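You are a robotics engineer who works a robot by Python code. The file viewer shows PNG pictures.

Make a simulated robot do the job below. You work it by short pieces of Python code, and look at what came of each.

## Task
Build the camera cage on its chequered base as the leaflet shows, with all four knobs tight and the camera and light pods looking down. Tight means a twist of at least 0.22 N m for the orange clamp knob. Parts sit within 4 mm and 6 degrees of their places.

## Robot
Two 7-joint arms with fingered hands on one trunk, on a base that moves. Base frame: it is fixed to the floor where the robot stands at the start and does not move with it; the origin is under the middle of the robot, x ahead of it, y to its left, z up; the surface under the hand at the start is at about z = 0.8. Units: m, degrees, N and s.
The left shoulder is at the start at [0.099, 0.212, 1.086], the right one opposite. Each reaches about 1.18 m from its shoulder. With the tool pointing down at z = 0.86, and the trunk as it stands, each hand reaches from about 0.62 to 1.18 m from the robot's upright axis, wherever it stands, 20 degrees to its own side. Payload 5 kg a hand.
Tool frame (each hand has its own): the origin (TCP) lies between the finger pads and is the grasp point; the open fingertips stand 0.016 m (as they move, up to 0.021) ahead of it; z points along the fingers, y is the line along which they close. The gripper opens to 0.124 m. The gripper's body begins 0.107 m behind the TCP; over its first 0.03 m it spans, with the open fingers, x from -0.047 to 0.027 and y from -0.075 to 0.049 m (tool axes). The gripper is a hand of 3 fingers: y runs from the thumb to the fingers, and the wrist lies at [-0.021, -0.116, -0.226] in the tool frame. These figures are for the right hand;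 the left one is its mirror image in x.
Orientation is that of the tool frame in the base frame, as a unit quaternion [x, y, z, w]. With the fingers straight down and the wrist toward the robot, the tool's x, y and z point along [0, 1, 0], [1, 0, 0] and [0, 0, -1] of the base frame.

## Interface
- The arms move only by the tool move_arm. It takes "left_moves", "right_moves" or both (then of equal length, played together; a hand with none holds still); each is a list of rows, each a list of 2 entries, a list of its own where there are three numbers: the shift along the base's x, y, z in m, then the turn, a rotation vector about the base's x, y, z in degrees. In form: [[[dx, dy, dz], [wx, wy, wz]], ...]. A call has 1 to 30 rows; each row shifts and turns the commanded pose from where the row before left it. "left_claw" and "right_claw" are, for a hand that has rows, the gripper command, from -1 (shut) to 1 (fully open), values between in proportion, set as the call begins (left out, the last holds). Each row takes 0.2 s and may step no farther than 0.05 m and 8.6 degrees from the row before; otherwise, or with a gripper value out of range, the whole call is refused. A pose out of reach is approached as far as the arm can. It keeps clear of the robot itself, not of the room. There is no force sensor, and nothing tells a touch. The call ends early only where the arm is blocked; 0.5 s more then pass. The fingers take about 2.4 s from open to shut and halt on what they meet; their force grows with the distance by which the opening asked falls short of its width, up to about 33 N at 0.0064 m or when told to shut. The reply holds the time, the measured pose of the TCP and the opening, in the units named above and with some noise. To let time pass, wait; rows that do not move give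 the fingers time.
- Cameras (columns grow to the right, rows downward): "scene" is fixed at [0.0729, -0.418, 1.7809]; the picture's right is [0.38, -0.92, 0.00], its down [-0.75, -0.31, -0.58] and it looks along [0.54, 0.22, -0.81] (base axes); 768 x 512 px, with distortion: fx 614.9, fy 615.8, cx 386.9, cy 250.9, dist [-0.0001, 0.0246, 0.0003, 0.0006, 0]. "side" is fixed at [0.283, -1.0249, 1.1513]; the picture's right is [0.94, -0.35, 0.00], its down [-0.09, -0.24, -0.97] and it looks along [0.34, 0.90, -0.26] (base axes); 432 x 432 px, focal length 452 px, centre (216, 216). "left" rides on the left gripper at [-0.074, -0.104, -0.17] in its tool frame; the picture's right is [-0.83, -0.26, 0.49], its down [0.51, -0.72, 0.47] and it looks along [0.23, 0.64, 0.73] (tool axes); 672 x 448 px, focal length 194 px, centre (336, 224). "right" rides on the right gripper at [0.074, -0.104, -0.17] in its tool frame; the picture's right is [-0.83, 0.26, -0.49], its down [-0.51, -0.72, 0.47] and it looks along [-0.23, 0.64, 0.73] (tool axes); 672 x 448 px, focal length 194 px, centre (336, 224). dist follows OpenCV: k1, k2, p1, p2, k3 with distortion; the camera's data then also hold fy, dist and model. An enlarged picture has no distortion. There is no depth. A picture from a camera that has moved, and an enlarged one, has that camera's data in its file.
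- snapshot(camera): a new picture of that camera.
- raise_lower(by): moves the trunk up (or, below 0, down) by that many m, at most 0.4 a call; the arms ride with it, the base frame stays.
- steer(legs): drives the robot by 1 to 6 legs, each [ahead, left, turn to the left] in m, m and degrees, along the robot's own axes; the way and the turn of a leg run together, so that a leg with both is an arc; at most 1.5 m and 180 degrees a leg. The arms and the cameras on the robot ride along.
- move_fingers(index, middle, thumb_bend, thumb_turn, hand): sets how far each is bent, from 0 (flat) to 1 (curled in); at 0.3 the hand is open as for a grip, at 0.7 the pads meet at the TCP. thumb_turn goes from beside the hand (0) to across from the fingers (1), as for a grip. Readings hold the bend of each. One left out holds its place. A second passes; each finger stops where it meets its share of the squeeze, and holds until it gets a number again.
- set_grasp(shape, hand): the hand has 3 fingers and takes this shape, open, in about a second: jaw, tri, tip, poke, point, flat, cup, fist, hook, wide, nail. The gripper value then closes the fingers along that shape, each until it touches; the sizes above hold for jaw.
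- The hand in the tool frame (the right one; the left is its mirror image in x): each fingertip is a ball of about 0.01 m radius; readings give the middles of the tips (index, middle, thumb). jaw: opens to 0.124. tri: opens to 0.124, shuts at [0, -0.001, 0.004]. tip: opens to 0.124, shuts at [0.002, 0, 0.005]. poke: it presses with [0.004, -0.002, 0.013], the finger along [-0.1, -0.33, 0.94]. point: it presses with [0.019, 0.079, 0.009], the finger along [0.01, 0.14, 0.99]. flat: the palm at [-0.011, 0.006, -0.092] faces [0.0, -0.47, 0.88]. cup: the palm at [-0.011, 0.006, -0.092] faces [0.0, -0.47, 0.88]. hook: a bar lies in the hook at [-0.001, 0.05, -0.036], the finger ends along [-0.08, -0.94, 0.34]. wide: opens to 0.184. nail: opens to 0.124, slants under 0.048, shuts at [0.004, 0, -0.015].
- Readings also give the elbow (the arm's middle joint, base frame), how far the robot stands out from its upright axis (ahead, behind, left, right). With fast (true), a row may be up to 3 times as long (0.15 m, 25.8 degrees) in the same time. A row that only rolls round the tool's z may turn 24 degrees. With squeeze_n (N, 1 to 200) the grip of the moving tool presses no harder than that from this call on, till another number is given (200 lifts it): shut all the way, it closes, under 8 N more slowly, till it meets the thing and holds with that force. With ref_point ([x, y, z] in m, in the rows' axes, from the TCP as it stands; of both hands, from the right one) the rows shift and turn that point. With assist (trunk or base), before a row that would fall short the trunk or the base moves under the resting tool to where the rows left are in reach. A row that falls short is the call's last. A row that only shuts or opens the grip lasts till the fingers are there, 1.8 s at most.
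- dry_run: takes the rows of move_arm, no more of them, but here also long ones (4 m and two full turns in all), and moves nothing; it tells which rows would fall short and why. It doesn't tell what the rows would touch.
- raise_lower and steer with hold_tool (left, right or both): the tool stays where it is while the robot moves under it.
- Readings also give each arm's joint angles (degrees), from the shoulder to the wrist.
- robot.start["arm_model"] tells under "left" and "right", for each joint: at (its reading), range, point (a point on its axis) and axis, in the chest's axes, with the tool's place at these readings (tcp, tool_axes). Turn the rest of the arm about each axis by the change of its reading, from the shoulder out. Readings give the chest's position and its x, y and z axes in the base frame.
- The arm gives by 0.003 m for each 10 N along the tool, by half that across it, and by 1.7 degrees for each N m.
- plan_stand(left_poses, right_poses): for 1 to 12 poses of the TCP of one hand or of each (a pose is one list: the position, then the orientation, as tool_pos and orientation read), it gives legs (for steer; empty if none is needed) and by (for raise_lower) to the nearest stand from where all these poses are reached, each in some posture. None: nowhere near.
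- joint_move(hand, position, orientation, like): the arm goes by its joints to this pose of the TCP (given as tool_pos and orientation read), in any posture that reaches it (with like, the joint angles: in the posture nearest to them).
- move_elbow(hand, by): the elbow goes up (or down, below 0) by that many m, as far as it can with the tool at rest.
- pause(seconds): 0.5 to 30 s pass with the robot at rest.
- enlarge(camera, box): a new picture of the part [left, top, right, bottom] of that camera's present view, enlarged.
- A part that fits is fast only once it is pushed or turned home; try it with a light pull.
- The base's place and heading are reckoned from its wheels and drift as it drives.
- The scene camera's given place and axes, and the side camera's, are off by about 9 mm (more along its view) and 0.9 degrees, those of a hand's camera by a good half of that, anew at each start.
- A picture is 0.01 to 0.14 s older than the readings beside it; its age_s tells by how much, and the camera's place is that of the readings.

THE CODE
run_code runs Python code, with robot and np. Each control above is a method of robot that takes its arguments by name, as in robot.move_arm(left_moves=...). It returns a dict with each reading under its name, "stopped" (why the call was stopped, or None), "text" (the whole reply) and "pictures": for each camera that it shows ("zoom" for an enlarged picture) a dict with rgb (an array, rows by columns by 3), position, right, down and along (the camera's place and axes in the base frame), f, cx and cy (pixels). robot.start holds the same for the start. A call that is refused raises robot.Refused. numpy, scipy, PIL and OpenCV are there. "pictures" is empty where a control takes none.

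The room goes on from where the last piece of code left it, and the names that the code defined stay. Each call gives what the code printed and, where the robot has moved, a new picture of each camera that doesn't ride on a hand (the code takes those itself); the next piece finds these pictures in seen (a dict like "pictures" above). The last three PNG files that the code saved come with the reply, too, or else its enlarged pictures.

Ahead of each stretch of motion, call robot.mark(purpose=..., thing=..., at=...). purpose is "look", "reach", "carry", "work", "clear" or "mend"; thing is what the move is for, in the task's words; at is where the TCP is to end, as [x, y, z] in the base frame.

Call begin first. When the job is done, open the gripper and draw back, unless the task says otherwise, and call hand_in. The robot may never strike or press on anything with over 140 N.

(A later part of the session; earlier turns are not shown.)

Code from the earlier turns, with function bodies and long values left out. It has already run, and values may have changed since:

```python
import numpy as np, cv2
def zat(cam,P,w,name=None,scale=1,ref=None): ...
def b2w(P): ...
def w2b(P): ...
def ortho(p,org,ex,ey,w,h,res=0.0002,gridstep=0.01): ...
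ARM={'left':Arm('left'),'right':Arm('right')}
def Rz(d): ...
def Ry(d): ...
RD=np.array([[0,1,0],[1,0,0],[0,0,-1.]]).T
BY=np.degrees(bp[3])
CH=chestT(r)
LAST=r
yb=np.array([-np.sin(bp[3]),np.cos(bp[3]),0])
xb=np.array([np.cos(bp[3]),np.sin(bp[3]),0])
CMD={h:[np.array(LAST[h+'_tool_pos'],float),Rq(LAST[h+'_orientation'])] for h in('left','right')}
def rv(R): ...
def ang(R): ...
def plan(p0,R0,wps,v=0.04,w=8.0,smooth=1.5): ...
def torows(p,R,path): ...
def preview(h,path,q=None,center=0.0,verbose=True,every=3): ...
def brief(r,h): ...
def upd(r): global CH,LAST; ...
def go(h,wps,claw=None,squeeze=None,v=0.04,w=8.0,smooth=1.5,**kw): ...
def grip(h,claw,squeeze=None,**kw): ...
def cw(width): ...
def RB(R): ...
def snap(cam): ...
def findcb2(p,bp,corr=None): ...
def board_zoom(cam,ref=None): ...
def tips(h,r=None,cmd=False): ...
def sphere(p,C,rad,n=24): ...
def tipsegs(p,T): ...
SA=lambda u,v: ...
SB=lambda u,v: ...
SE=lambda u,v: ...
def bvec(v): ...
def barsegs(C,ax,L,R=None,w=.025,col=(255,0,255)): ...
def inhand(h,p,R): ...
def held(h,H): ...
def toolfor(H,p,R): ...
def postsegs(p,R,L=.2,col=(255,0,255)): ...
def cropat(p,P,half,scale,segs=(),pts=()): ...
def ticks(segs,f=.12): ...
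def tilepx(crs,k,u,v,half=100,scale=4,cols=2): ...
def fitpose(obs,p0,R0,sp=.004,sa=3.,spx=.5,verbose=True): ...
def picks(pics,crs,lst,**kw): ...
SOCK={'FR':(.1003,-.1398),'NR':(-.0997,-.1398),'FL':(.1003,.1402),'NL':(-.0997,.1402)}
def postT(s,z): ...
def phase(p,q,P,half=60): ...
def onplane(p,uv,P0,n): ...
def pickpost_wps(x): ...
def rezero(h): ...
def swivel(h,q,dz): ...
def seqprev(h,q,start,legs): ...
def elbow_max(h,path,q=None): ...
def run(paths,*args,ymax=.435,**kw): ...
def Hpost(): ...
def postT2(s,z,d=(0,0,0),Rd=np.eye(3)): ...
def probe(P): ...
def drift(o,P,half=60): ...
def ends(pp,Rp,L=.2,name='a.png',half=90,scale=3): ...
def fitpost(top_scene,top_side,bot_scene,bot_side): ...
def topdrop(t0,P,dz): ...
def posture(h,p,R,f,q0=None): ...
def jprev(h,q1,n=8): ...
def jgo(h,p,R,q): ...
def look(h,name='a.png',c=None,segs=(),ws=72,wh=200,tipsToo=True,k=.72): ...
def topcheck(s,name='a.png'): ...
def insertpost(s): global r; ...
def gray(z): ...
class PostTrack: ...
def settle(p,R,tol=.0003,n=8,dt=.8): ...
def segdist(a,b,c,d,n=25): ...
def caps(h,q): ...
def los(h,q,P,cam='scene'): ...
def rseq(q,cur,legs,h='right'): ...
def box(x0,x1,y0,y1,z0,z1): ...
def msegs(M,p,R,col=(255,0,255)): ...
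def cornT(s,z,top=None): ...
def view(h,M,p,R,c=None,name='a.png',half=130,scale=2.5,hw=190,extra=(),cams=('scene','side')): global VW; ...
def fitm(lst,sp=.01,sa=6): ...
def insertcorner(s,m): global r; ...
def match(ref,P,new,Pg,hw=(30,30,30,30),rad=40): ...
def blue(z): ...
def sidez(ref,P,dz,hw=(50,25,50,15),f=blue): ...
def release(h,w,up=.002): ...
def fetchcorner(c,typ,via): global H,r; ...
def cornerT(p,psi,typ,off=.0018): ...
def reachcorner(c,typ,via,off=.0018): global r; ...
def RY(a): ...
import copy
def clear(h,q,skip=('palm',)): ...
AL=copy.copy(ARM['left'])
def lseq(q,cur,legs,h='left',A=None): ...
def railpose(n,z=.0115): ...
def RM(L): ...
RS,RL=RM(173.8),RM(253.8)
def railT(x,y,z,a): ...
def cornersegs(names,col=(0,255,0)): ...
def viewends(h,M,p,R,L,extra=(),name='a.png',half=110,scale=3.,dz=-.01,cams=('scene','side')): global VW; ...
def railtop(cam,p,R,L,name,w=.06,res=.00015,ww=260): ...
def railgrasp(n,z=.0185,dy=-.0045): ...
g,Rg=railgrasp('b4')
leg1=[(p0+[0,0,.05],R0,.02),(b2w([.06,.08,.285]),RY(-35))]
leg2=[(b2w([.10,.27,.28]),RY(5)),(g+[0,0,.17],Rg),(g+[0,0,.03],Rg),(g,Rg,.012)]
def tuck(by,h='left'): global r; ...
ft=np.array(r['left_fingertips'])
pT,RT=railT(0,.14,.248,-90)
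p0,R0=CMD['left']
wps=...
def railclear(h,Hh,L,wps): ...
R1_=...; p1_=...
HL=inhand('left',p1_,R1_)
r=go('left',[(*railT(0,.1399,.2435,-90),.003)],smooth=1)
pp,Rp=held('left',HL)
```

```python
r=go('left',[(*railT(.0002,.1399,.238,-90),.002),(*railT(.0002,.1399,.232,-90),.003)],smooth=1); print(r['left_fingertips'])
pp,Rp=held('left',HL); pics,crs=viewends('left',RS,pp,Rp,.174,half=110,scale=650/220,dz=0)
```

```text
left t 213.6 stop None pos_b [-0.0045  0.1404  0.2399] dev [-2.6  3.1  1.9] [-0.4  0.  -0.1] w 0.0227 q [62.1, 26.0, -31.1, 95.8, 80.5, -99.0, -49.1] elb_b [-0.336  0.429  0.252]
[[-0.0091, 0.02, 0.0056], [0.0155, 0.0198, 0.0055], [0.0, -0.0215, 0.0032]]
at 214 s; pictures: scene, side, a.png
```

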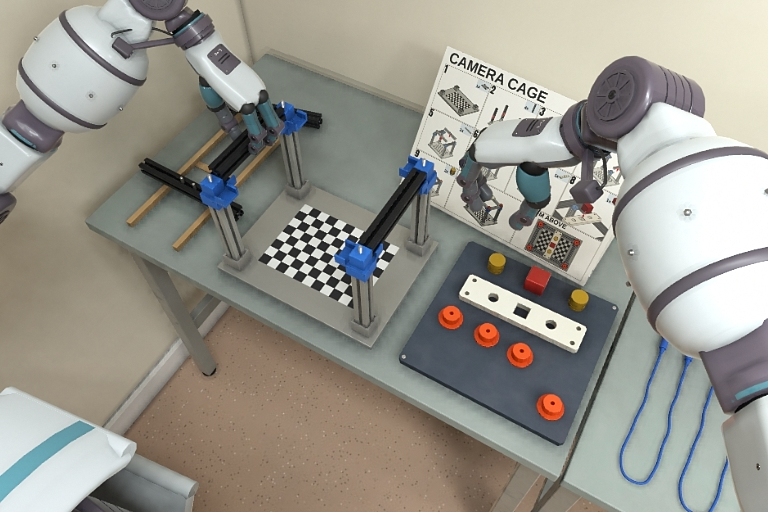

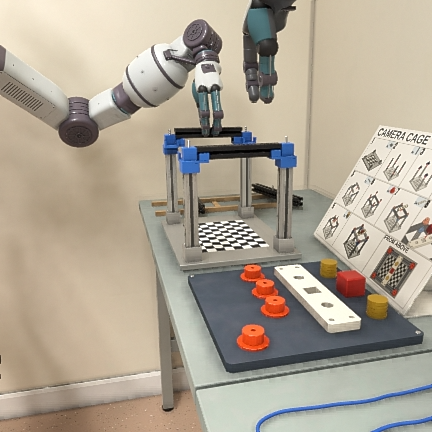

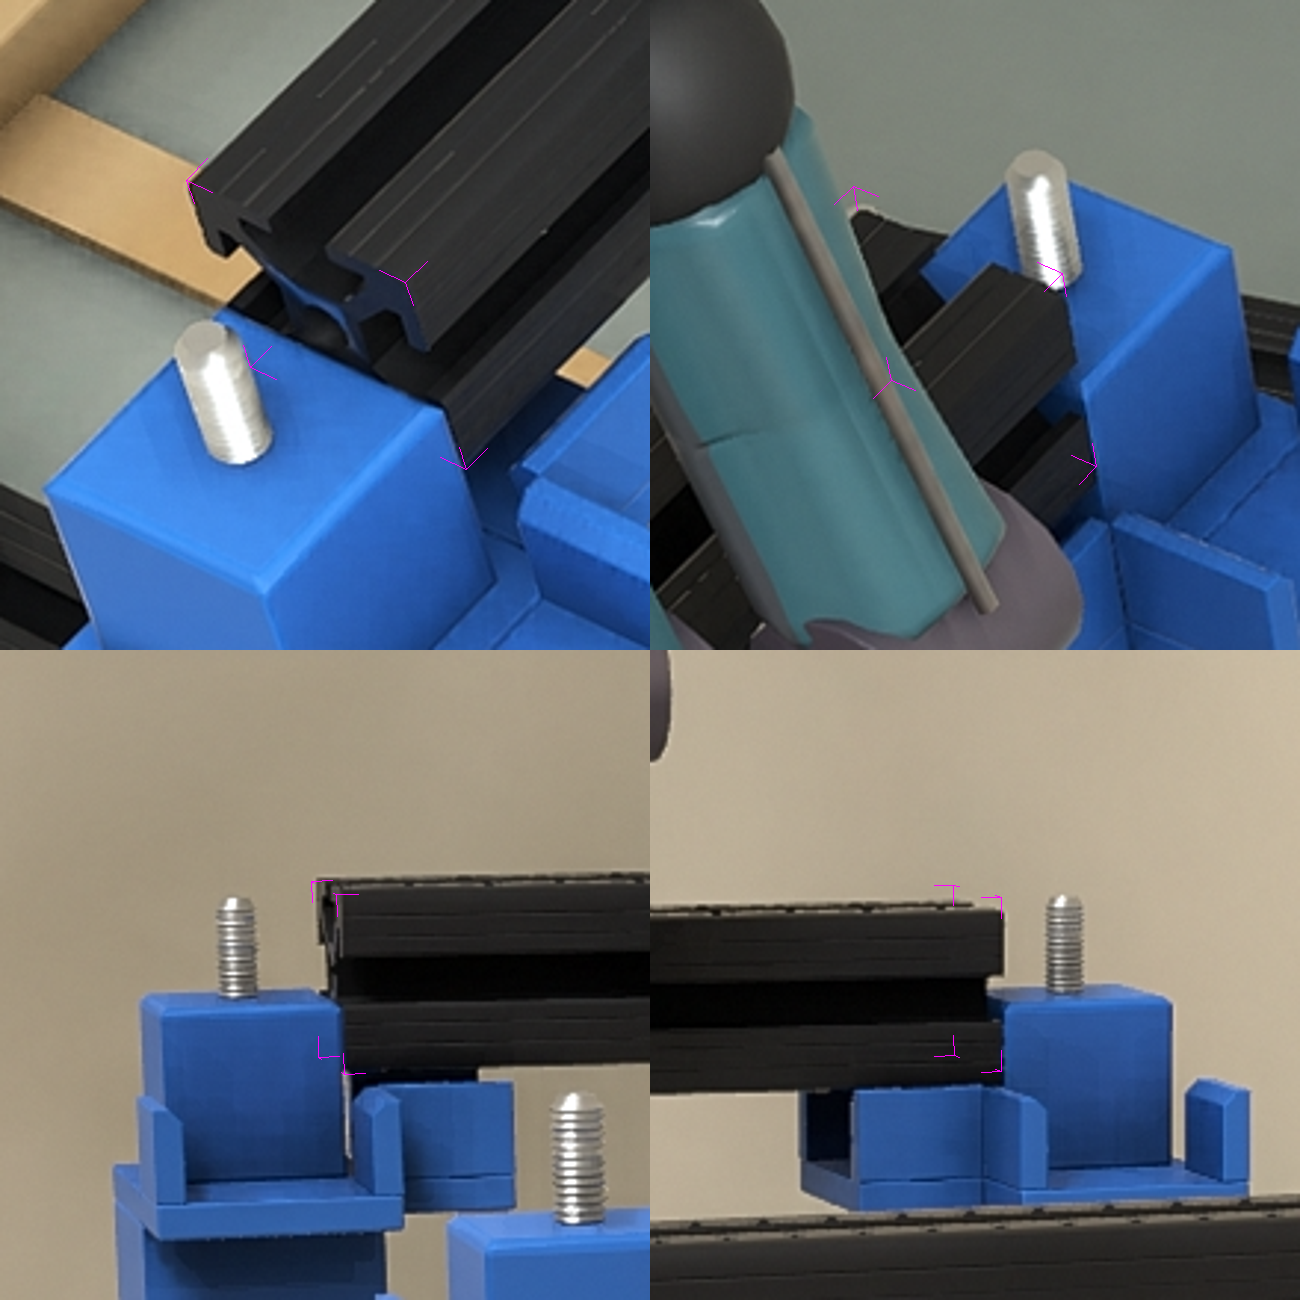

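```python
r=go('left',[(*railT(.0002,.1399,.2148,-90),.004)],smooth=1); print(r['left_fingertips'])
pp,Rp=b2w([0,.1399,.2177]),RB(Rz(-90)); pics,crs=viewends('left',RS,pp,Rp,.174,half=110,scale=650/220,dz=0.005)
```

```text
left t 215.1 stop None pos_b [-0.0045  0.1405  0.2266] dev [-2.5  3.2  5.8] [-0.4 -0.1 -0.1] w 0.0232 q [61.1, 26.1, -31.4, 95.5, 79.9, -98.0, -50.1] elb_b [-0.342  0.425  0.249]
[[-0.009, 0.0189, 0.0043], [0.0155, 0.0198, 0.0055], [0.0, -0.0215, 0.0032]]
at 215 s; pictures: scene, side, a.png
```

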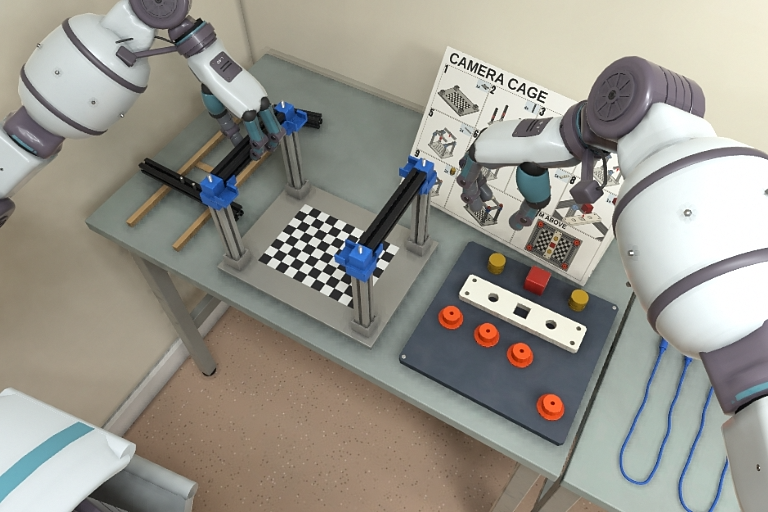

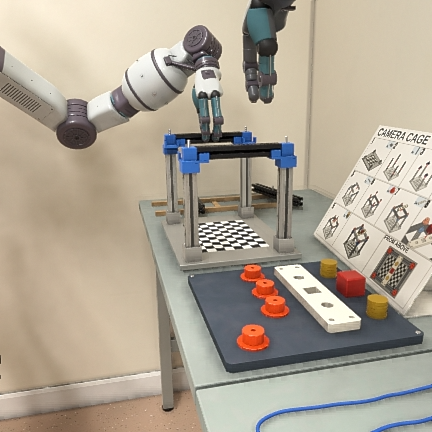

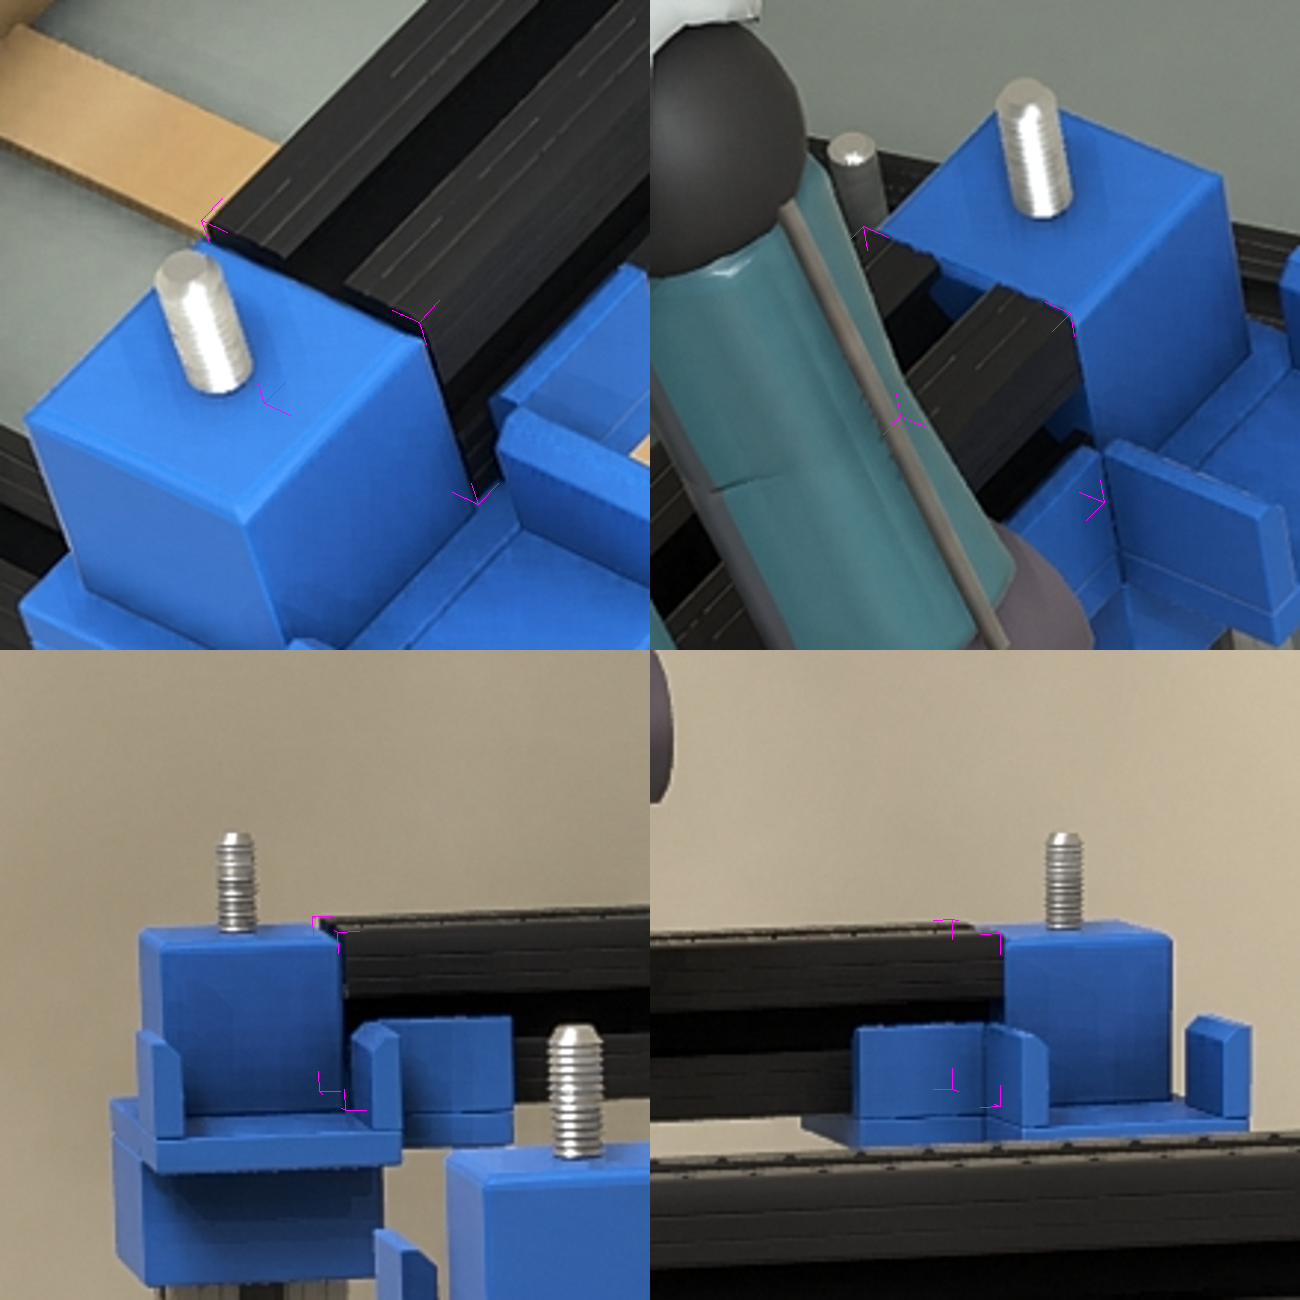

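```python
p0,R0=CMD['left']; g7,R7=railgrasp('b7'); g2,R2=railgrasp('b2')
up=[(p0+[0,0,.005],R0,.003,2),(p0+[0,0,.045],R0,.02)]
to7=[(b2w([.15,.26,.28]),RY(-20)),(g7+[0,0,.17],R7),(g7+[0,0,.03],R7),(g7,R7,.012)]
toF=[(g7+[0,0,.02],R7,.012),(g7+[0,0,.2],R7),(b2w([.2,.27,.285]),RY(5)),(b2w([.1,0.03,.28]),RY(0)),(b2w([.1,0,.26]),RY(0)),(b2w([.1,0,.2235]),RY(0))]
to2=[(b2w([-.01,.30,.27]),RY(-5)),(g2+[0,0,.17],R2),(g2+[0,0,.03],R2),(g2,R2,.012)]
toN=[(g2+[0,0,.02],R2,.012),(g2+[0,0,.22],R2),(b2w([-.02,.28,.285]),RY(0)),(b2w([-.1,0.03,.28]),RY(0)),(b2w([-.1,0,.26]),RY(0)),(b2w([-.1,0,.2235]),RY(0))]
qn=np.radians(LAST['left_joint angles'])
for dz in(0,-.04):
    print(dz)
    q=lseq(qn,CMD['left'],[('up',up),('elbow',dz),('b7',to7),('F',toF),('mid',[(b2w([.1,0,.275]),RY(0)),(b2w([.04,.15,.28]),RY(0))]),('elbow',-.07),('b2',to2),('N',toN)])
print('other order')
q=lseq(qn,CMD['left'],[('up',up),('elbow',-.04),('b2',to2),('N',toN),('mid',[(b2w([-.1,0,.275]),RY(0)),(b2w([.1,.15,.28]),RY(0))]),('elbow',-.07),('b7',to7[1:]),('F',toF)])
```

```text
0
   up marg 14 err 0.000 ymax 0.42 clear 0.105 wrist [  64   25  -31   95   81 -100  -47] elb [-0.32  0.42  0.26] wr [0.02 0.26 0.49] los palm 0.030
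   elbow 0 [  64   25  -31   95   81 -100  -47] elb [-0.32  0.42  0.26] clear 0.146 wrist
   b7 marg 15 err 0.000 ymax 0.44 clear 0.077 cam [ 64  17 -32  54  19 -60  24] elb [-0.3   0.35  0.24] wr [0.14 0.32 0.24] los cam 0.039
   F marg 15 err 0.000 ymax 0.39 clear 0.006 bulge [ 63   9 -42  97  17 -96  38] elb [-0.29  0.29  0.22] wr [-0.02  0.02  0.45] los cam 0.025
   mid marg 12 err 0.000 ymax 0.39 clear 0.015 bulge [  59   22  -31  112   27 -103   33] elb [-0.34  0.39  0.23] wr [-0.08  0.17  0.51] los cam 0.045
   elbow -0.07 [  50   -1  -11  112    3 -110    6] elb [-0.35  0.21  0.16] clear 0.044 bulge
   b2 marg 6 err 0.000 ymax 0.36 clear 0.067 bulge [ 27  15  -2 105  18 -79  -2] elb [-0.54  0.33  0.08] wr [-0.13  0.35  0.24] los cam 0.046
   N marg 5 err 0.000 ymax 0.43 clear 0.075 cam [  64   24  -59  127   26 -107   63] elb [-0.32  0.4   0.25] wr [-0.22  0.02  0.45] los cam 0.011
-0.04
   up marg 14 err 0.000 ymax 0.42 clear 0.105 wrist [  64   25  -31   95   81 -100  -47] elb [-0.32  0.42  0.26] wr [0.02 0.26 0.49] los palm 0.030
   elbow -0.04 [  60   17  -20   95   72 -110  -50] elb [-0.32  0.36  0.23] clear 0.114 bulge
   b7 marg 5 err 0.000 ymax 0.38 clear 0.077 cam [ 61  11 -18  54  10 -61  17] elb [-0.3   0.31  0.22] wr [0.14 0.32 0.24] los cam 0.039
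   F marg 13 err 0.000 ymax 0.34 clear 0.003 bulge [ 61   7 -40  97  15 -97  36] elb [-0.3   0.27  0.22] wr [-0.02  0.02  0.45] los cam 0.025
   mid marg 11 err 0.000 ymax 0.38 clear 0.011 bulge [  58   20  -29  112   25 -104   30] elb [-0.34  0.38  0.22] wr [-0.08  0.17  0.51] los cam 0.045
   elbow -0.07 [  50   -5   -7  112   -2 -110    1] elb [-0.35  0.18  0.16] clear 0.038 bulge
   b2 marg 6 err 0.000 ymax 0.36 clear 0.067 bulge [ 27  15  -2 105  18 -79  -2] elb [-0.54  0.33  0.08] wr [-0.13  0.35  0.24] los cam 0.046
   N marg 5 err 0.000 ymax 0.43 clear 0.075 cam [  64   24  -59  127   26 -107   63] elb [-0.32  0.4   0.25] wr [-0.22  0.02  0.45] los cam 0.011
other order
   up marg 14 err 0.000 ymax 0.42 clear 0.105 wrist [  64   25  -31   95   81 -100  -47] elb [-0.32  0.42  0.26] wr [0.02 0.26 0.49] los palm 0.030
   elbow -0.04 [  60   17  -20   95   72 -110  -50] elb [-0.32  0.36  0.23] clear 0.114 bulge
   b2 marg 5 err 0.000 ymax 0.41 clear 0.075 cam [ 28  23  -8 105  22 -76   6] elb [-0.55  0.39  0.1 ] wr [-0.13  0.35  0.24] los cam 0.046
   N marg 5 err 0.000 ymax 0.43 clear 0.075 cam [  64   24  -59  127   26 -107   63] elb [-0.32  0.4   0.25] wr [-0.22  0.02  0.45] los cam 0.011
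   mid marg 5 err 0.000 ymax 0.45 clear 0.104 bulge [ 73  30 -49 102  38 -90  42] elb [-0.31  0.45  0.32] wr [-0.02  0.17  0.51] los cam 0.048
   elbow -0.07 [ 64  21 -34 102  28 -97  31] elb [-0.31  0.39  0.25] clear 0.107 bulge
   b7 marg 18 err 0.000 ymax 0.40 clear 0.077 cam [ 64  17 -33  54  20 -59  25] elb [-0.3   0.36  0.25] wr [0.14 0.32 0.24] los cam 0.039
   F marg 15 err 0.000 ymax 0.40 clear 0.009 bulge [ 63  10 -43  97  18 -96  39] elb [-0.29  0.29  0.23] wr [-0.02  0.02  0.45] los cam 0.025
at 215 s; pictures: none, as the robot has not moved
```

```python
robot.mark(purpose='reach',thing='first long black rail',at=g2.tolist())
r=go('left',up,claw=cw(.038),smooth=1)
r=tuck(-.04)
q=lseq(np.radians(LAST['left_joint angles']),CMD['left'],[('b2',to2)])
z=zat('scene',b2w([-.01,.33,.024]),200); ortho(z,b2w([-.0115,.33,.024]),-yb,xb,.30,.08,res=.00025).save('b.png')
r=go('left',to2,v=.035,w=7)
a,b,e=look('left',segs=ticks(msegs(RL,*railpose('b2'))),wh=260)
```

```text
left t 216.4 stop None pos_b [-0.004   0.1404  0.268 ] dev [-2.1  3.   2.2] [-0.3  0.  -0.1] w 0.0376 q [64.2, 25.8, -30.7, 96.2, 81.8, -100.5, -47.2] elb_b [-0.324  0.425  0.262]
left t 217.4 stop None pos_b [-0.0035  0.1396  0.2691] dev [-1.7  2.2  3.3] [-0.4 -0.2  0. ] w 0.0378 q [59.9, 17.2, -19.8, 96.1, 72.8, -110.4, -49.5] elb_b [-0.321  0.362  0.225]
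   b2 marg 5 err 0.000 ymax 0.41 clear 0.075 cam [ 27  23  -8 105  22 -76   6] elb [-0.55  0.39  0.1 ] wr [-0.13  0.35  0.24] los cam 0.046
left t 219.7 stop stopped in row 10 (left hand): the arm was blocked; the commanded pose is now the measured one pos_b [-0.0075  0.2298  0.2713] dev [ -7.8 -95.1 252.8] [ -0.5  -0.5 -41.6] w 0.0378 q [53.8, 32.6, -19.8, 110.0, 60.9, -93.1, -10.5] elb_b [-0.406  0.471  0.229]
t: 219.7
left_tool_pos: [0.6774, 0.1686, 1.0843]
left_orientation: [0.94, 0.342, 0.001, 0.006]
left_grip_width: 0.0378
left_shape: jaw
left_bend: [0.58, 0.58, 0.58, 1.0]
left_fingertips: [[-0.0095, 0.0286, 0.0052], [0.016, 0.0295, 0.0046], [-0.0002, -0.0286, 0.0032]]
left_joint angles: [53.8, 32.6, -19.8, 110.0, 60.9, -93.1, -10.5]
left_elbow: [0.3123, 0.4577, 1.0416]
right_tool_pos: [0.6092, -0.3586, 1.145]
right_orientation: [0.13, 0.991, 0.0, 0.003]
right_grip_width: 0.0374
right_shape: jaw
right_bend: [0.57, 0.58, 0.58, 1.0]
right_fingertips: [[0.008, 0.0285, 0.0052], [-0.0163, 0.0277, 0.0048], [-0.0003, -0.0303, 0.0043]]
right_joint angles: [110.1, 74.4, -92.3, 104.0, 119.5, -66.5, -50.8]
right_elbow: [0.1972, -0.6629, 1.354]
left joints allow a turn about the tool's z of: [180.0, -70.0]
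trunk travel left (down, up): [-0.525, 0.038]
robot x, y, heading: [0.0016, 0.0003, -0.1]
stands out: [0.748, 0.26, 0.551, 0.742]
chest position: [0.0153, 0.0002, 1.3481]
chest axes: [[0.9649, 0.0001, -0.2627], [-0.0001, 1.0, 0.0002], [0.2627, -0.0001, 0.9649]]
stopped in row 10 (left hand): the arm was blocked; the commanded pose is now the measured one
Traceback (most recent call last):
  File "code123", line 6, in <module>
    r=go('left',to2,v=.035,w=7)
  File "code21", line 58, in go
    return run({h:plan(*CMD[h],wps,v,w,smooth)},{} if claw is None else {h:claw},squeeze,**kw)
  File "code36", line 12, in run
    return _run(paths,*args,**kw)
  File "code21", line 55, in run
    if r['stopped']: print(r['text']); raise RuntimeError('stopped')
                                       ^^^^^^^^^^^^^^^^^^^^^^^^^^^^^
RuntimeError: stopped
at 220 s; pictures: scene, side, b.png
```

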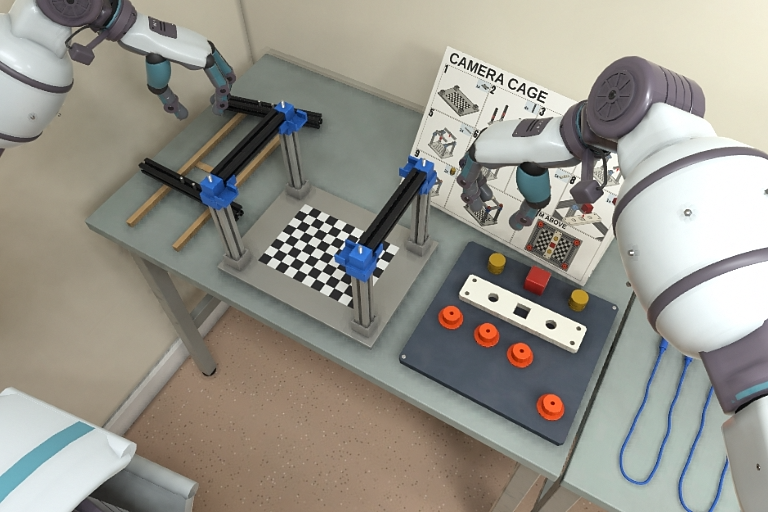

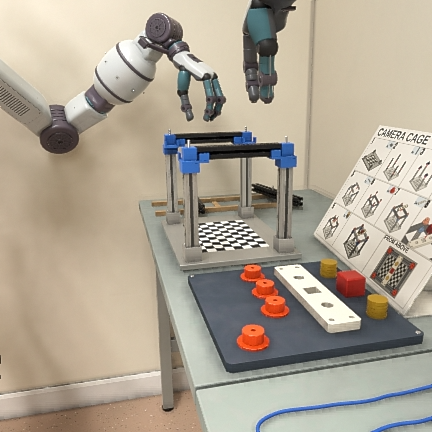

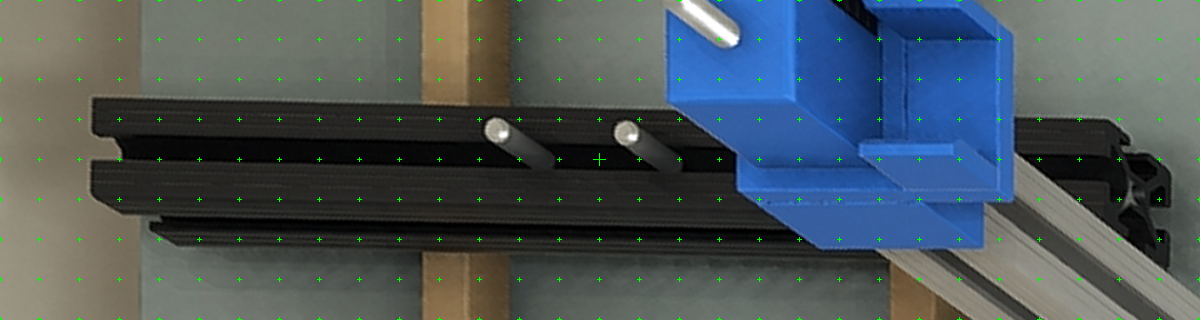

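```python
rezero('left'); CMD['left'][0]=CMD['left'][0]+bvec([0,-.002,0])
AL.lo[5]=np.radians(-92); AL.lo[1]=np.radians(9)
def RP(yaw,pitch): return Rz(BY)@Ry(-pitch)@Rz(yaw)@RD
print(np.round(RP(0,25)[:,2],2), w2b(CMD['left'][0]))
def softik(p,R,q,A=AL):
    """as the arm does: least change, then eased off the limits by a limited step"""
    B=copy.copy(A); B.lo=np.minimum(A.lo,q+np.radians(3.0)); q=np.maximum(q,B.lo)
    return B.ik(p,R,q,CH,n=15)
def lseq(q,cur,legs,h='left',v=.035,w=7):
    for n,wps in legs:
        if n=='elbow':
            q=swivel(h,q,wps); P=w2b(AL.fk(q,CH,True)[2]); print('   elbow',wps,np.round(np.degrees(q)).astype(int),'elb',np.round(P[3],2),'clear %.3f %s'%clear(h,q)); continue
        path=plan(*cur,wps,v,w); es=[];m=-9;cl=(9,'');j6=0
        for p,R in path:
            q,e=softik(p,R,q); es.append(e); P=w2b(AL.fk(q,CH,True)[2]); m=max(m,P[3][1],P[4][1],P[5][1]); cl=min(cl,clear(h,q)); j6=min(j6,np.degrees(q[5]))
        cur=path[-1]
        print('  ',n,'j6 %d err %.3f ymax %.3f'%(j6,max(es),m),'clear %.3f %s'%cl,np.round(np.degrees(q)).astype(int),'elb',np.round(P[3],2),'wr',np.round(P[5],2),'los',los(h,q,cur[0]-[0,0,.01]))
    return q
qn=np.radians(LAST['left_joint angles'])
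for dz in(-.06,-.09):
  for pit in (20,30):
    print(dz,pit)
    la=[(b2w([.02,.245,.255]),RP(-25,pit))]
    lb=[(b2w([-.0,.325,.16]),RP(-3,pit*.6)),(g2+[0,0,.04],R2),(g2,R2,.012)]
    q=lseq(qn,CMD['left'],[('elbow',dz),('a',la),('b',lb)])
```

```text
[ 0.42 -0.05 -0.91] [-0.0048  0.2273  0.2677]
-0.06 20
   elbow -0.06 [  50   17   -5  110   48 -107  -21] elb [-0.38  0.36  0.17] clear 0.158 bulge
   a j6 -104 err 0.000 ymax 0.370 clear 0.135 cam [ 38  17  -4 119  33 -84 -15] elb [-0.46  0.36  0.12] wr [-0.15  0.31  0.43] los palm 0.040
   b j6 -83 err 0.000 ymax 0.355 clear 0.075 cam [ 27  14  -1 105  18 -79  -3] elb [-0.54  0.32  0.08] wr [-0.13  0.35  0.24] los cam 0.046
-0.06 30
   elbow -0.06 [  50   17   -5  110   48 -107  -21] elb [-0.38  0.36  0.17] clear 0.158 bulge
   a j6 -104 err 0.000 ymax 0.368 clear 0.117 cam [ 32  15  -1 123  31 -73 -21] elb [-0.5   0.33  0.1 ] wr [-0.18  0.31  0.4 ] los palm 0.033
   b j6 -84 err 0.000 ymax 0.351 clear 0.075 cam [ 27  10   2 105  16 -80  -7] elb [-0.53  0.3   0.08] wr [-0.13  0.35  0.24] los cam 0.046
-0.09 20
   elbow -0.09 [  50    6    3  110   38 -115  -30] elb [-0.36  0.28  0.16] clear 0.118 bulge
   a j6 -110 err 0.000 ymax 0.324 clear 0.126 bulge [ 38   9   1 119  29 -88 -22] elb [-0.45  0.29  0.11] wr [-0.15  0.31  0.43] los palm 0.040
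   b j6 -87 err 0.000 ymax 0.351 clear 0.075 cam [ 27   9   3 105  15 -80  -8] elb [-0.53  0.29  0.07] wr [-0.13  0.35  0.24] los cam 0.046
-0.09 30
   elbow -0.09 [  50    6    3  110   38 -115  -30] elb [-0.36  0.28  0.16] clear 0.118 bulge
   a j6 -110 err 0.000 ymax 0.326 clear 0.117 cam [ 32   9   2 123  30 -76 -26] elb [-0.49  0.29  0.09] wr [-0.18  0.31  0.4 ] los palm 0.033
   b j6 -84 err 0.000 ymax 0.351 clear 0.075 cam [ 27   9   3 105  15 -80  -8] elb [-0.53  0.29  0.07] wr [-0.13  0.35  0.24] los cam 0.046
at 220 s; pictures: none, as the robot has not moved
```

```python
robot.mark(purpose='mend',thing='left elbow away from the wall',at=CMD['left'][0].tolist())
r=tuck(-.06)
robot.mark(purpose='reach',thing='first long black rail',at=g2.tolist())
la=[(b2w([.015,.245,.25]),RP(-25,20))]
lb=[(b2w([-.0,.325,.16]),RP(-3,12)),(g2+[0,0,.04],R2),(g2,R2,.012)]
r=go('left',la,v=.035,w=7,smooth=1)
q=lseq(np.radians(LAST['left_joint angles']),CMD['left'],[('b',lb)])
if w2b(r['left_elbow'])[1]<.41:
    r=go('left',lb,v=.035,w=7)
    a,b,e=look('left',segs=ticks(msegs(RL,*railpose('b2'))),wh=260)
```

```text
left t 221.0 stop None pos_b [-0.0069  0.2291  0.2719] dev [-1.9  2.1  4.2] [-0.1 -0.  -0.1] w 0.0378 q [49.8, 16.8, -5.4, 109.9, 48.2, -107.1, -20.8] elb_b [-0.381  0.364  0.171]
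left t 222.3 stop None pos_b [0.0093 0.247  0.2534] dev [-5.4  2.7  3.4] [ 0.1  0.2 -0. ] w 0.0378 q [37.3, 17.8, -3.6, 120.8, 33.4, -84.0, -14.3] elb_b [-0.466  0.363  0.118]
   b j6 -83 err 0.000 ymax 0.357 clear 0.075 cam [ 27  14  -1 105  18 -79  -3] elb [-0.54  0.32  0.08] wr [-0.13  0.35  0.24] los cam 0.046
left t 225.0 stop None pos_b [-0.0148  0.3294  0.0223] dev [-2.6  4.7  3.8] [0.2 0.1 0.1] w 0.0378 q [26.7, 14.3, -0.5, 105.9, 17.9, -79.8, -3.2] elb_b [-0.539  0.324  0.081]
at 225 s; pictures: scene, side, a.png
```

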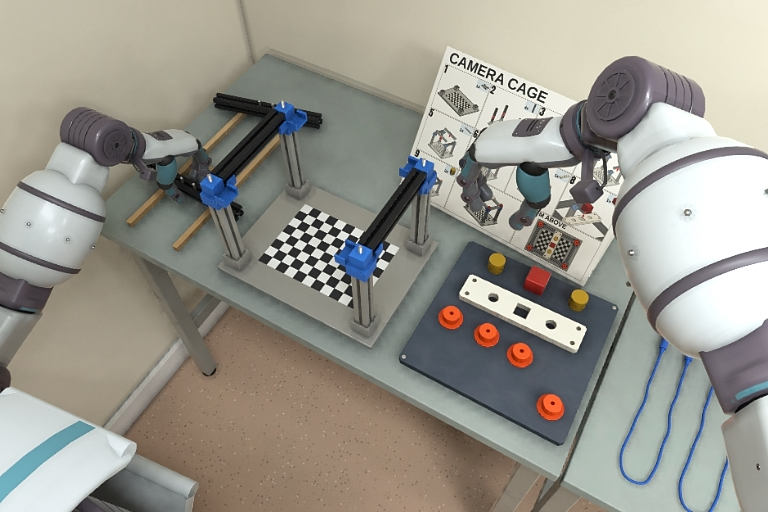

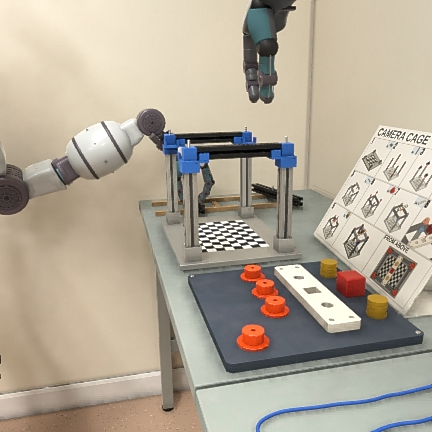

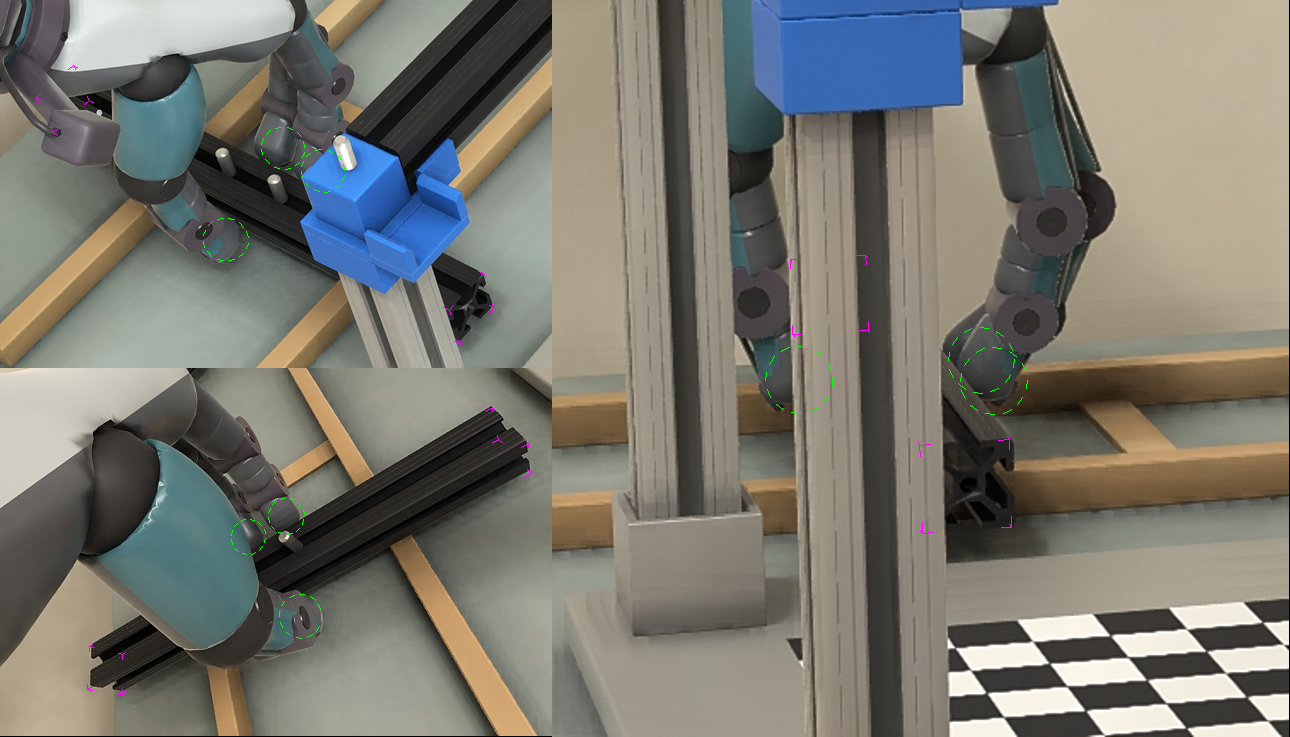

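```python
r=grip('left',-1,squeeze=8); ft=np.array(r['left_fingertips']); print(ft)
HL=inhand('left',*railpose('b2'))
pT,RT=railT(-.1001,0,.249,0); p0,R0=CMD['left']
for pit in(22,30):
    wps=[(p0+[0,0,.02],R0,.012),(p0+[0,0,.15],RP(-1,pit*.55)),(b2w([-.02,.315,.285]),RP(0,pit)),(b2w([-.09,.03,.285]),RP(0,pit)),(pT+[0,0,.015],RT,.025),(pT,RT,.012)]
    q=lseq(np.radians(LAST['left_joint angles']),CMD['left'],[('a',wps[:3]),('b',wps[3:4]),('N',wps[4:]),('down',[railT(-.1001,0,.215,0)])])
    print('rail to posts',railclear('left',HL,.254,wps))
```

```text
left t 226.4 stop None pos_b [-0.0146  0.3296  0.0225] dev [-2.4  4.9  4. ] [ 0.2 -0.   0.2] w 0.0226 q [26.7, 14.3, -0.5, 105.9, 17.9, -79.7, -3.2] elb_b [-0.539  0.324  0.081]
[[-0.0096  0.0191  0.0056]
 [ 0.0166  0.0196  0.0046]
 [-0.0006 -0.0223  0.0031]]
   a j6 -87 err 0.000 ymax 0.349 clear 0.075 cam [ 34  15   4 128  20 -87   2] elb [-0.49  0.34  0.1 ] wr [-0.21  0.34  0.45] los palm 0.048
   b j6 -92 err 0.023 ymax 0.337 clear 0.118 wrist [ 34   9 -35 138 -10 -92  27] elb [-0.48  0.27  0.09] wr [-0.29  0.06  0.43] los palm 0.028
   N j6 -92 err 0.101 ymax 0.270 clear 0.080 wrist [ 33   9 -33 131   2 -92  30] elb [-0.48  0.27  0.09] wr [-0.24  0.06  0.4 ] los palm 0.024
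   down j6 -92 err 0.095 ymax 0.269 clear 0.061 wrist [ 32   9 -34 130   0 -92  30] elb [-0.49  0.27  0.08] wr [-0.24  0.06  0.38] los palm 0.026
rail to posts 0.04018567079100261
   a j6 -81 err 0.000 ymax 0.349 clear 0.075 cam [ 29  14   6 130  20 -77   0] elb [-0.52  0.32  0.09] wr [-0.23  0.34  0.42] los palm 0.044
   b j6 -89 err 0.000 ymax 0.328 clear 0.114 wrist [ 33   9 -37 139 -17 -89  28] elb [-0.49  0.27  0.08] wr [-0.3   0.05  0.42] los palm 0.026
   N j6 -92 err 0.102 ymax 0.270 clear 0.080 wrist [ 33   9 -33 131   2 -92  30] elb [-0.48  0.27  0.09] wr [-0.24  0.06  0.4 ] los palm 0.024
   down j6 -92 err 0.095 ymax 0.269 clear 0.061 wrist [ 32   9 -34 130   0 -92  30] elb [-0.49  0.27  0.08] wr [-0.24  0.06  0.38] los palm 0.026
rail to posts 0.03753515162812191
at 226 s; pictures: scene, side
```

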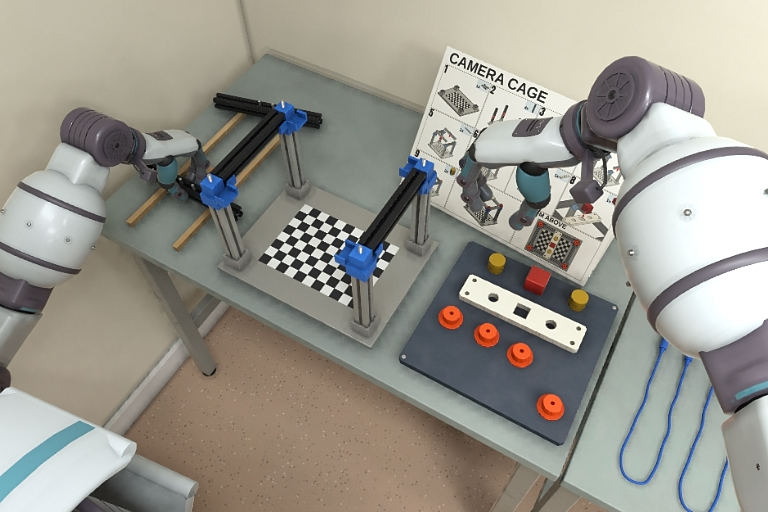

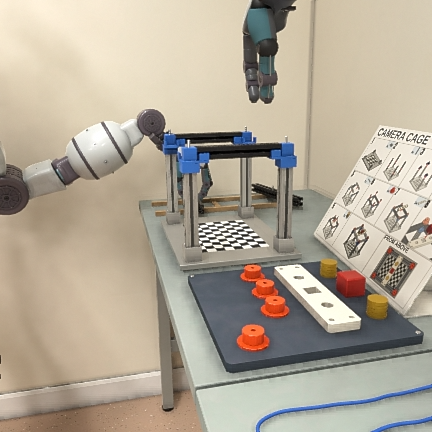

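```python
def sweep(h,p,R,q,n=14,step=.15):
    a=copy.copy(ARM[h]); a.lo=a.lo-1; a.hi=a.hi+1
    for pp_,RR in plan(*a.fk(q),[(p,R)],v=.03,w=5): q,e=a.ik(pp_,RR,q,CH,n=15)
    pn=None
    for k in range(n*5):
        pp_,Rt,P,Ax=a.fk(q,CH,True)
        if k%5==0: print('   ',np.round(np.degrees(q)).astype(int),'elb',np.round(w2b(P[3]),3),'clear %.3f %s'%clear(h,q))
        J=np.vstack([np.cross(Ax,pp_-P).T,Ax.T]); nn=np.linalg.svd(J)[2][-1]
        if pn is None: nn*=np.sign(w2b(a.fk(q+nn*1e-3,CH,True)[2][3])[1]-w2b(P[3])[1])*(1 if h=='left' else -1)
        else: nn*=np.sign(nn@pn)
        pn=nn; q,e=a.ik(p,R,q+nn*step/5,CH,n=5)
qn=np.radians(LAST['left_joint angles'])
for nm,(p,R) in {'N hover':railT(-.1,0,.249,0),'mid':(b2w([-.08,.03,.285]),RP(0,25)),'F':railT(.1,0,.215,0)}.items():
    print(nm); sweep('left',p,R,qn,n=11,step=.25)
```

```text
N hover
    [  39   -8  -29  128  -10 -117   17] elb [-0.423  0.14   0.11 ] clear 0.121 bulge
    [  43   -1  -33  128   -3 -118   26] elb [-0.4    0.194  0.119] clear 0.106 bulge
    [  47    5  -38  128    5 -118   34] elb [-0.378  0.244  0.137] clear 0.095 bulge
    [  52   10  -42  128   12 -117   43] elb [-0.356  0.291  0.163] clear 0.090 bulge
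    [  57   15  -48  128   19 -115   52] elb [-0.335  0.334  0.196] clear 0.092 bulge
    [  63   20  -54  128   25 -112   59] elb [-0.315  0.372  0.236] clear 0.100 bulge
    [  70   24  -61  128   31 -108   67] elb [-0.297  0.404  0.281] clear 0.114 bulge
    [  77   27  -68  128   36 -104   74] elb [-0.282  0.428  0.331] clear 0.131 bulge
    [ 85  29 -76 128  40 -99  80] elb [-0.269  0.446  0.384] clear 0.138 wrist
    [ 93  31 -84 128  44 -94  85] elb [-0.259  0.456  0.439] clear 0.138 wrist
    [101  31 -92 128  47 -89  91] elb [-0.252  0.458  0.495] clear 0.138 wrist
mid
    [ 28  -5 -28 137 -18 -91  12] elb [-0.506  0.151  0.073] clear 0.144 wrist
    [ 33   3 -32 137 -15 -94  21] elb [-0.479  0.218  0.081] clear 0.144 wrist
    [ 38  10 -37 137 -11 -96  30] elb [-0.451  0.28   0.101] clear 0.144 wrist
    [ 44  17 -43 137  -7 -97  39] elb [-0.423  0.335  0.131] clear 0.139 bulge
    [ 50  22 -49 137  -3 -98  48] elb [-0.395  0.382  0.169] clear 0.137 bulge
    [ 57  27 -56 137   0 -98  57] elb [-0.37   0.421  0.213] clear 0.140 bulge
    [ 64  31 -63 137   4 -98  65] elb [-0.347  0.451  0.261] clear 0.144 wrist
    [ 72  34 -71 137   7 -97  73] elb [-0.327  0.472  0.311] clear 0.144 wrist
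    [ 80  36 -79 137  10 -96  80] elb [-0.309  0.487  0.362] clear 0.144 wrist
    [ 89  36 -88 137  13 -94  87] elb [-0.294  0.494  0.415] clear 0.144 wrist
    [ 97  36 -96 137  16 -93  94] elb [-0.281  0.494  0.469] clear 0.144 wrist
F
    [ 51 -10 -22  97  -5 -98  15] elb [-0.338  0.138  0.168] clear 0.008 bulge
    [ 54  -3 -28  97   2 -99  23] elb [-0.323  0.189  0.178] clear -0.002 bulge
    [ 58   3 -35  97   9 -98  31] elb [-0.307  0.238  0.197] clear -0.005 bulge
    [ 62   8 -42  97  16 -96  38] elb [-0.291  0.282  0.223] clear 0.004 bulge
    [ 67  13 -50  97  23 -94  45] elb [-0.276  0.321  0.257] clear 0.022 bulge
    [ 73  17 -58  97  29 -90  52] elb [-0.262  0.353  0.296] clear 0.046 bulge
    [ 79  20 -66  97  35 -87  58] elb [-0.25   0.378  0.34 ] clear 0.070 bulge
    [ 86  22 -75  97  40 -82  63] elb [-0.239  0.395  0.387] clear 0.093 bulge
    [ 93  24 -84  97  45 -78  69] elb [-0.23   0.405  0.436] clear 0.106 wrist
    [100  24 -93  97  49 -72  74] elb [-0.223  0.407  0.486] clear 0.106 wrist
    [ 107   23 -102   97   53  -67   78] elb [-0.218  0.401  0.537] clear 0.106 wrist
at 226 s; pictures: none, as the robot has not moved
```

```python
AL.lo[5]=np.radians(-100)
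for xm,pit,dz in((0.0,20,.16),(0.02,18,.16),(0.02,18,.2)):
    wa=[(p0+[0,0,.02],R0,.012),(p0+[0,0,.15],RP(-1,pit*.6)),(b2w([0.0,.315,.283]),RP(0,pit+4)),(b2w([xm,-.005,.283]),RP(0,pit))]
    wb=[(pT+[0,0,.015],RT,.03),(pT,RT,.012)]
    print(xm,pit,dz); q=lseq(np.radians(LAST['left_joint angles']),CMD['left'],[('a',wa[:3]),('b',wa[3:]),('elbow',dz),('N',wb),('down',[railT(-.1001,0,.215,0)])])
```

```text
0.0 20 0.16
   a j6 -83 err 0.000 ymax 0.349 clear 0.075 cam [ 34  14   4 126  19 -84   1] elb [-0.48  0.33  0.1 ] wr [-0.2   0.34  0.44] los palm 0.047
   b j6 -96 err 0.000 ymax 0.333 clear 0.074 bulge [ 49   9 -41 123  -4 -96  36] elb [-0.37  0.28  0.15] wr [-0.19  0.02  0.46] los palm 0.030
   elbow 0.16 [ 74  26 -67 123  14 -93  67] elb [-0.29  0.42  0.31] clear 0.103 bulge
   N j6 -99 err 0.000 ymax 0.446 clear 0.106 bulge [ 85  29 -76 128  40 -99  80] elb [-0.27  0.45  0.38] wr [-0.22  0.02  0.48] los cam 0.013
   down j6 -98 err 0.000 ymax 0.448 clear 0.106 wrist [ 82  30 -78 127  37 -97  80] elb [-0.28  0.45  0.37] wr [-0.22  0.02  0.45] los cam 0.010
0.02 18 0.16
   a j6 -86 err 0.000 ymax 0.349 clear 0.075 cam [ 35  14   3 125  19 -86   1] elb [-0.47  0.33  0.11] wr [-0.19  0.34  0.45] los palm 0.048
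   b j6 -96 err 0.000 ymax 0.335 clear 0.059 bulge [ 52   9 -41 120  -1 -96  37] elb [-0.35  0.28  0.16] wr [-0.16  0.02  0.46] los cam 0.024
   elbow 0.16 [ 76  26 -67 120  17 -92  67] elb [-0.28  0.42  0.32] clear 0.100 bulge
   N j6 -99 err 0.000 ymax 0.445 clear 0.104 bulge [  84   29  -76  128   40 -100   80] elb [-0.27  0.45  0.38] wr [-0.22  0.02  0.48] los cam 0.013
   down j6 -99 err 0.000 ymax 0.448 clear 0.106 wrist [ 82  30 -78 127  37 -97  80] elb [-0.28  0.45  0.37] wr [-0.22  0.02  0.45] los cam 0.010
0.02 18 0.2
   a j6 -86 err 0.000 ymax 0.349 clear 0.075 cam [ 35  14   3 125  19 -86   1] elb [-0.47  0.33  0.11] wr [-0.19  0.34  0.45] los palm 0.048
   b j6 -96 err 0.000 ymax 0.335 clear 0.059 bulge [ 52   9 -41 120  -1 -96  37] elb [-0.35  0.28  0.16] wr [-0.16  0.02  0.46] los cam 0.024
   elbow 0.2 [ 82  28 -74 120  20 -90  73] elb [-0.27  0.43  0.36] clear 0.114 bulge
   N j6 -99 err 0.000 ymax 0.445 clear 0.118 bulge [  84   29  -76  128   40 -100   80] elb [-0.27  0.45  0.38] wr [-0.22  0.02  0.48] los cam 0.013
   down j6 -99 err 0.000 ymax 0.448 clear 0.106 wrist [ 82  30 -78 127  37 -97  80] elb [-0.28  0.45  0.37] wr [-0.22  0.02  0.45] los cam 0.010
at 226 s; pictures: none, as the robot has not moved
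```

```python
xm,pit=.01,20
wa=[(p0+[0,0,.02],R0,.012),(p0+[0,0,.15],RP(-1,pit*.6)),(b2w([0.0,.315,.283]),RP(0,pit+4)),(b2w([xm,-.005,.283]),RP(0,pit))]
robot.mark(purpose='carry',thing='first long black rail into the near cradles',at=railT(-.1001,0,.2177,0)[0].tolist())
assert ft[:2,1].min()>.018 and ft[2,1]<-.018
r=go('left',wa,v=.035,w=7); print(r['left_fingertips'])
ez=w2b(r['left_elbow'])[2]
if ez<.27: r=tuck(.30-ez)
q=lseq(np.radians(LAST['left_joint angles']),CMD['left'],[('N',wb),('down',[railT(-.1001,0,.215,0)])])
```

```text
left t 231.0 stop None pos_b [ 0.0058 -0.002   0.2864] dev [-3.8  3.5  3.4] [-0.   0.1 -0.1] w 0.0214 q [53.4, 12.5, -43.9, 122.6, 0.2, -96.4, 41.1] elb_b [-0.351  0.309  0.17 ]
[[-0.0086, 0.0181, 0.0055], [0.0161, 0.0192, 0.0048], [-0.0001, -0.0237, 0.0029]]
left t 232.5 stop None pos_b [ 0.0058 -0.0016  0.2861] dev [-3.8  3.9  3.1] [0.1 0.1 0. ] w 0.0207 q [71.9, 25.4, -64.2, 122.6, 13.2, -93.7, 64.4] elb_b [-0.293  0.414  0.298]
   N j6 -99 err 0.000 ymax 0.446 clear 0.098 bulge [  84   29  -76  128   40 -100   80] elb [-0.27  0.45  0.38] wr [-0.22  0.02  0.48] los cam 0.013
   down j6 -99 err 0.000 ymax 0.448 clear 0.106 wrist [ 82  30 -78 127  37 -97  80] elb [-0.28  0.45  0.37] wr [-0.22  0.02  0.45] los cam 0.010
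at 232 s; pictures: scene, side
```

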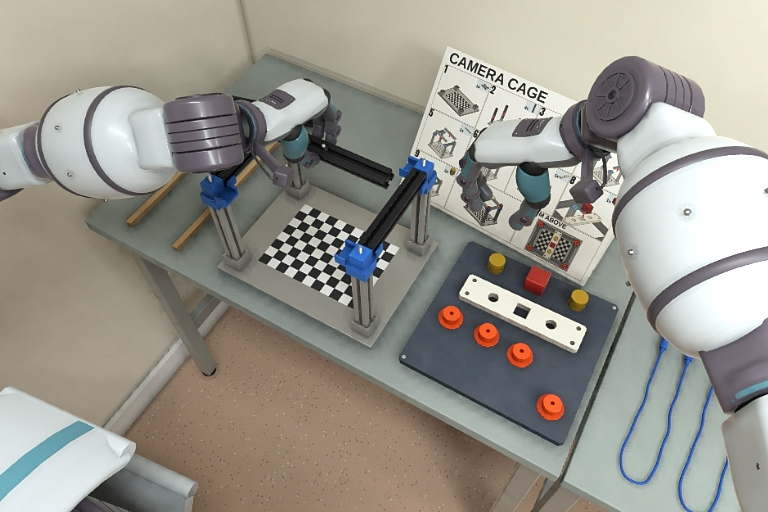

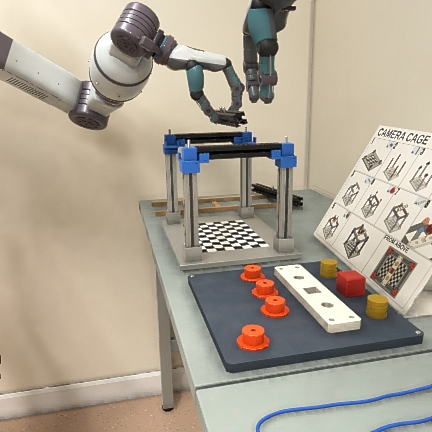

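```python
pT,RT=railT(-.1001,0,.250,0)
wb=[(pT+[0,0,.016],RT,.025),(pT,RT,.012)]
r=go('left',wb,w=5,ymax=.46); print(r['left_fingertips'])
pp,Rp=held('left',HL); pics,crs=viewends('left',RL,pp,Rp,.254,half=130,scale=2.5)
```

```text
left t 234.5 stop None pos_b [-0.1051 -0.002   0.2606] dev [-4.6  3.1  3.6] [-0.1  0.2 -0.1] w 0.0211 q [75.4, 26.8, -65.7, 128.4, 35.7, -105.6, 72.2] elb_b [-0.286  0.427  0.321]
[[-0.0087, 0.0186, 0.005], [0.0161, 0.0192, 0.0048], [-0.0001, -0.0237, 0.0029]]
at 234 s; pictures: scene, side, a.png
```

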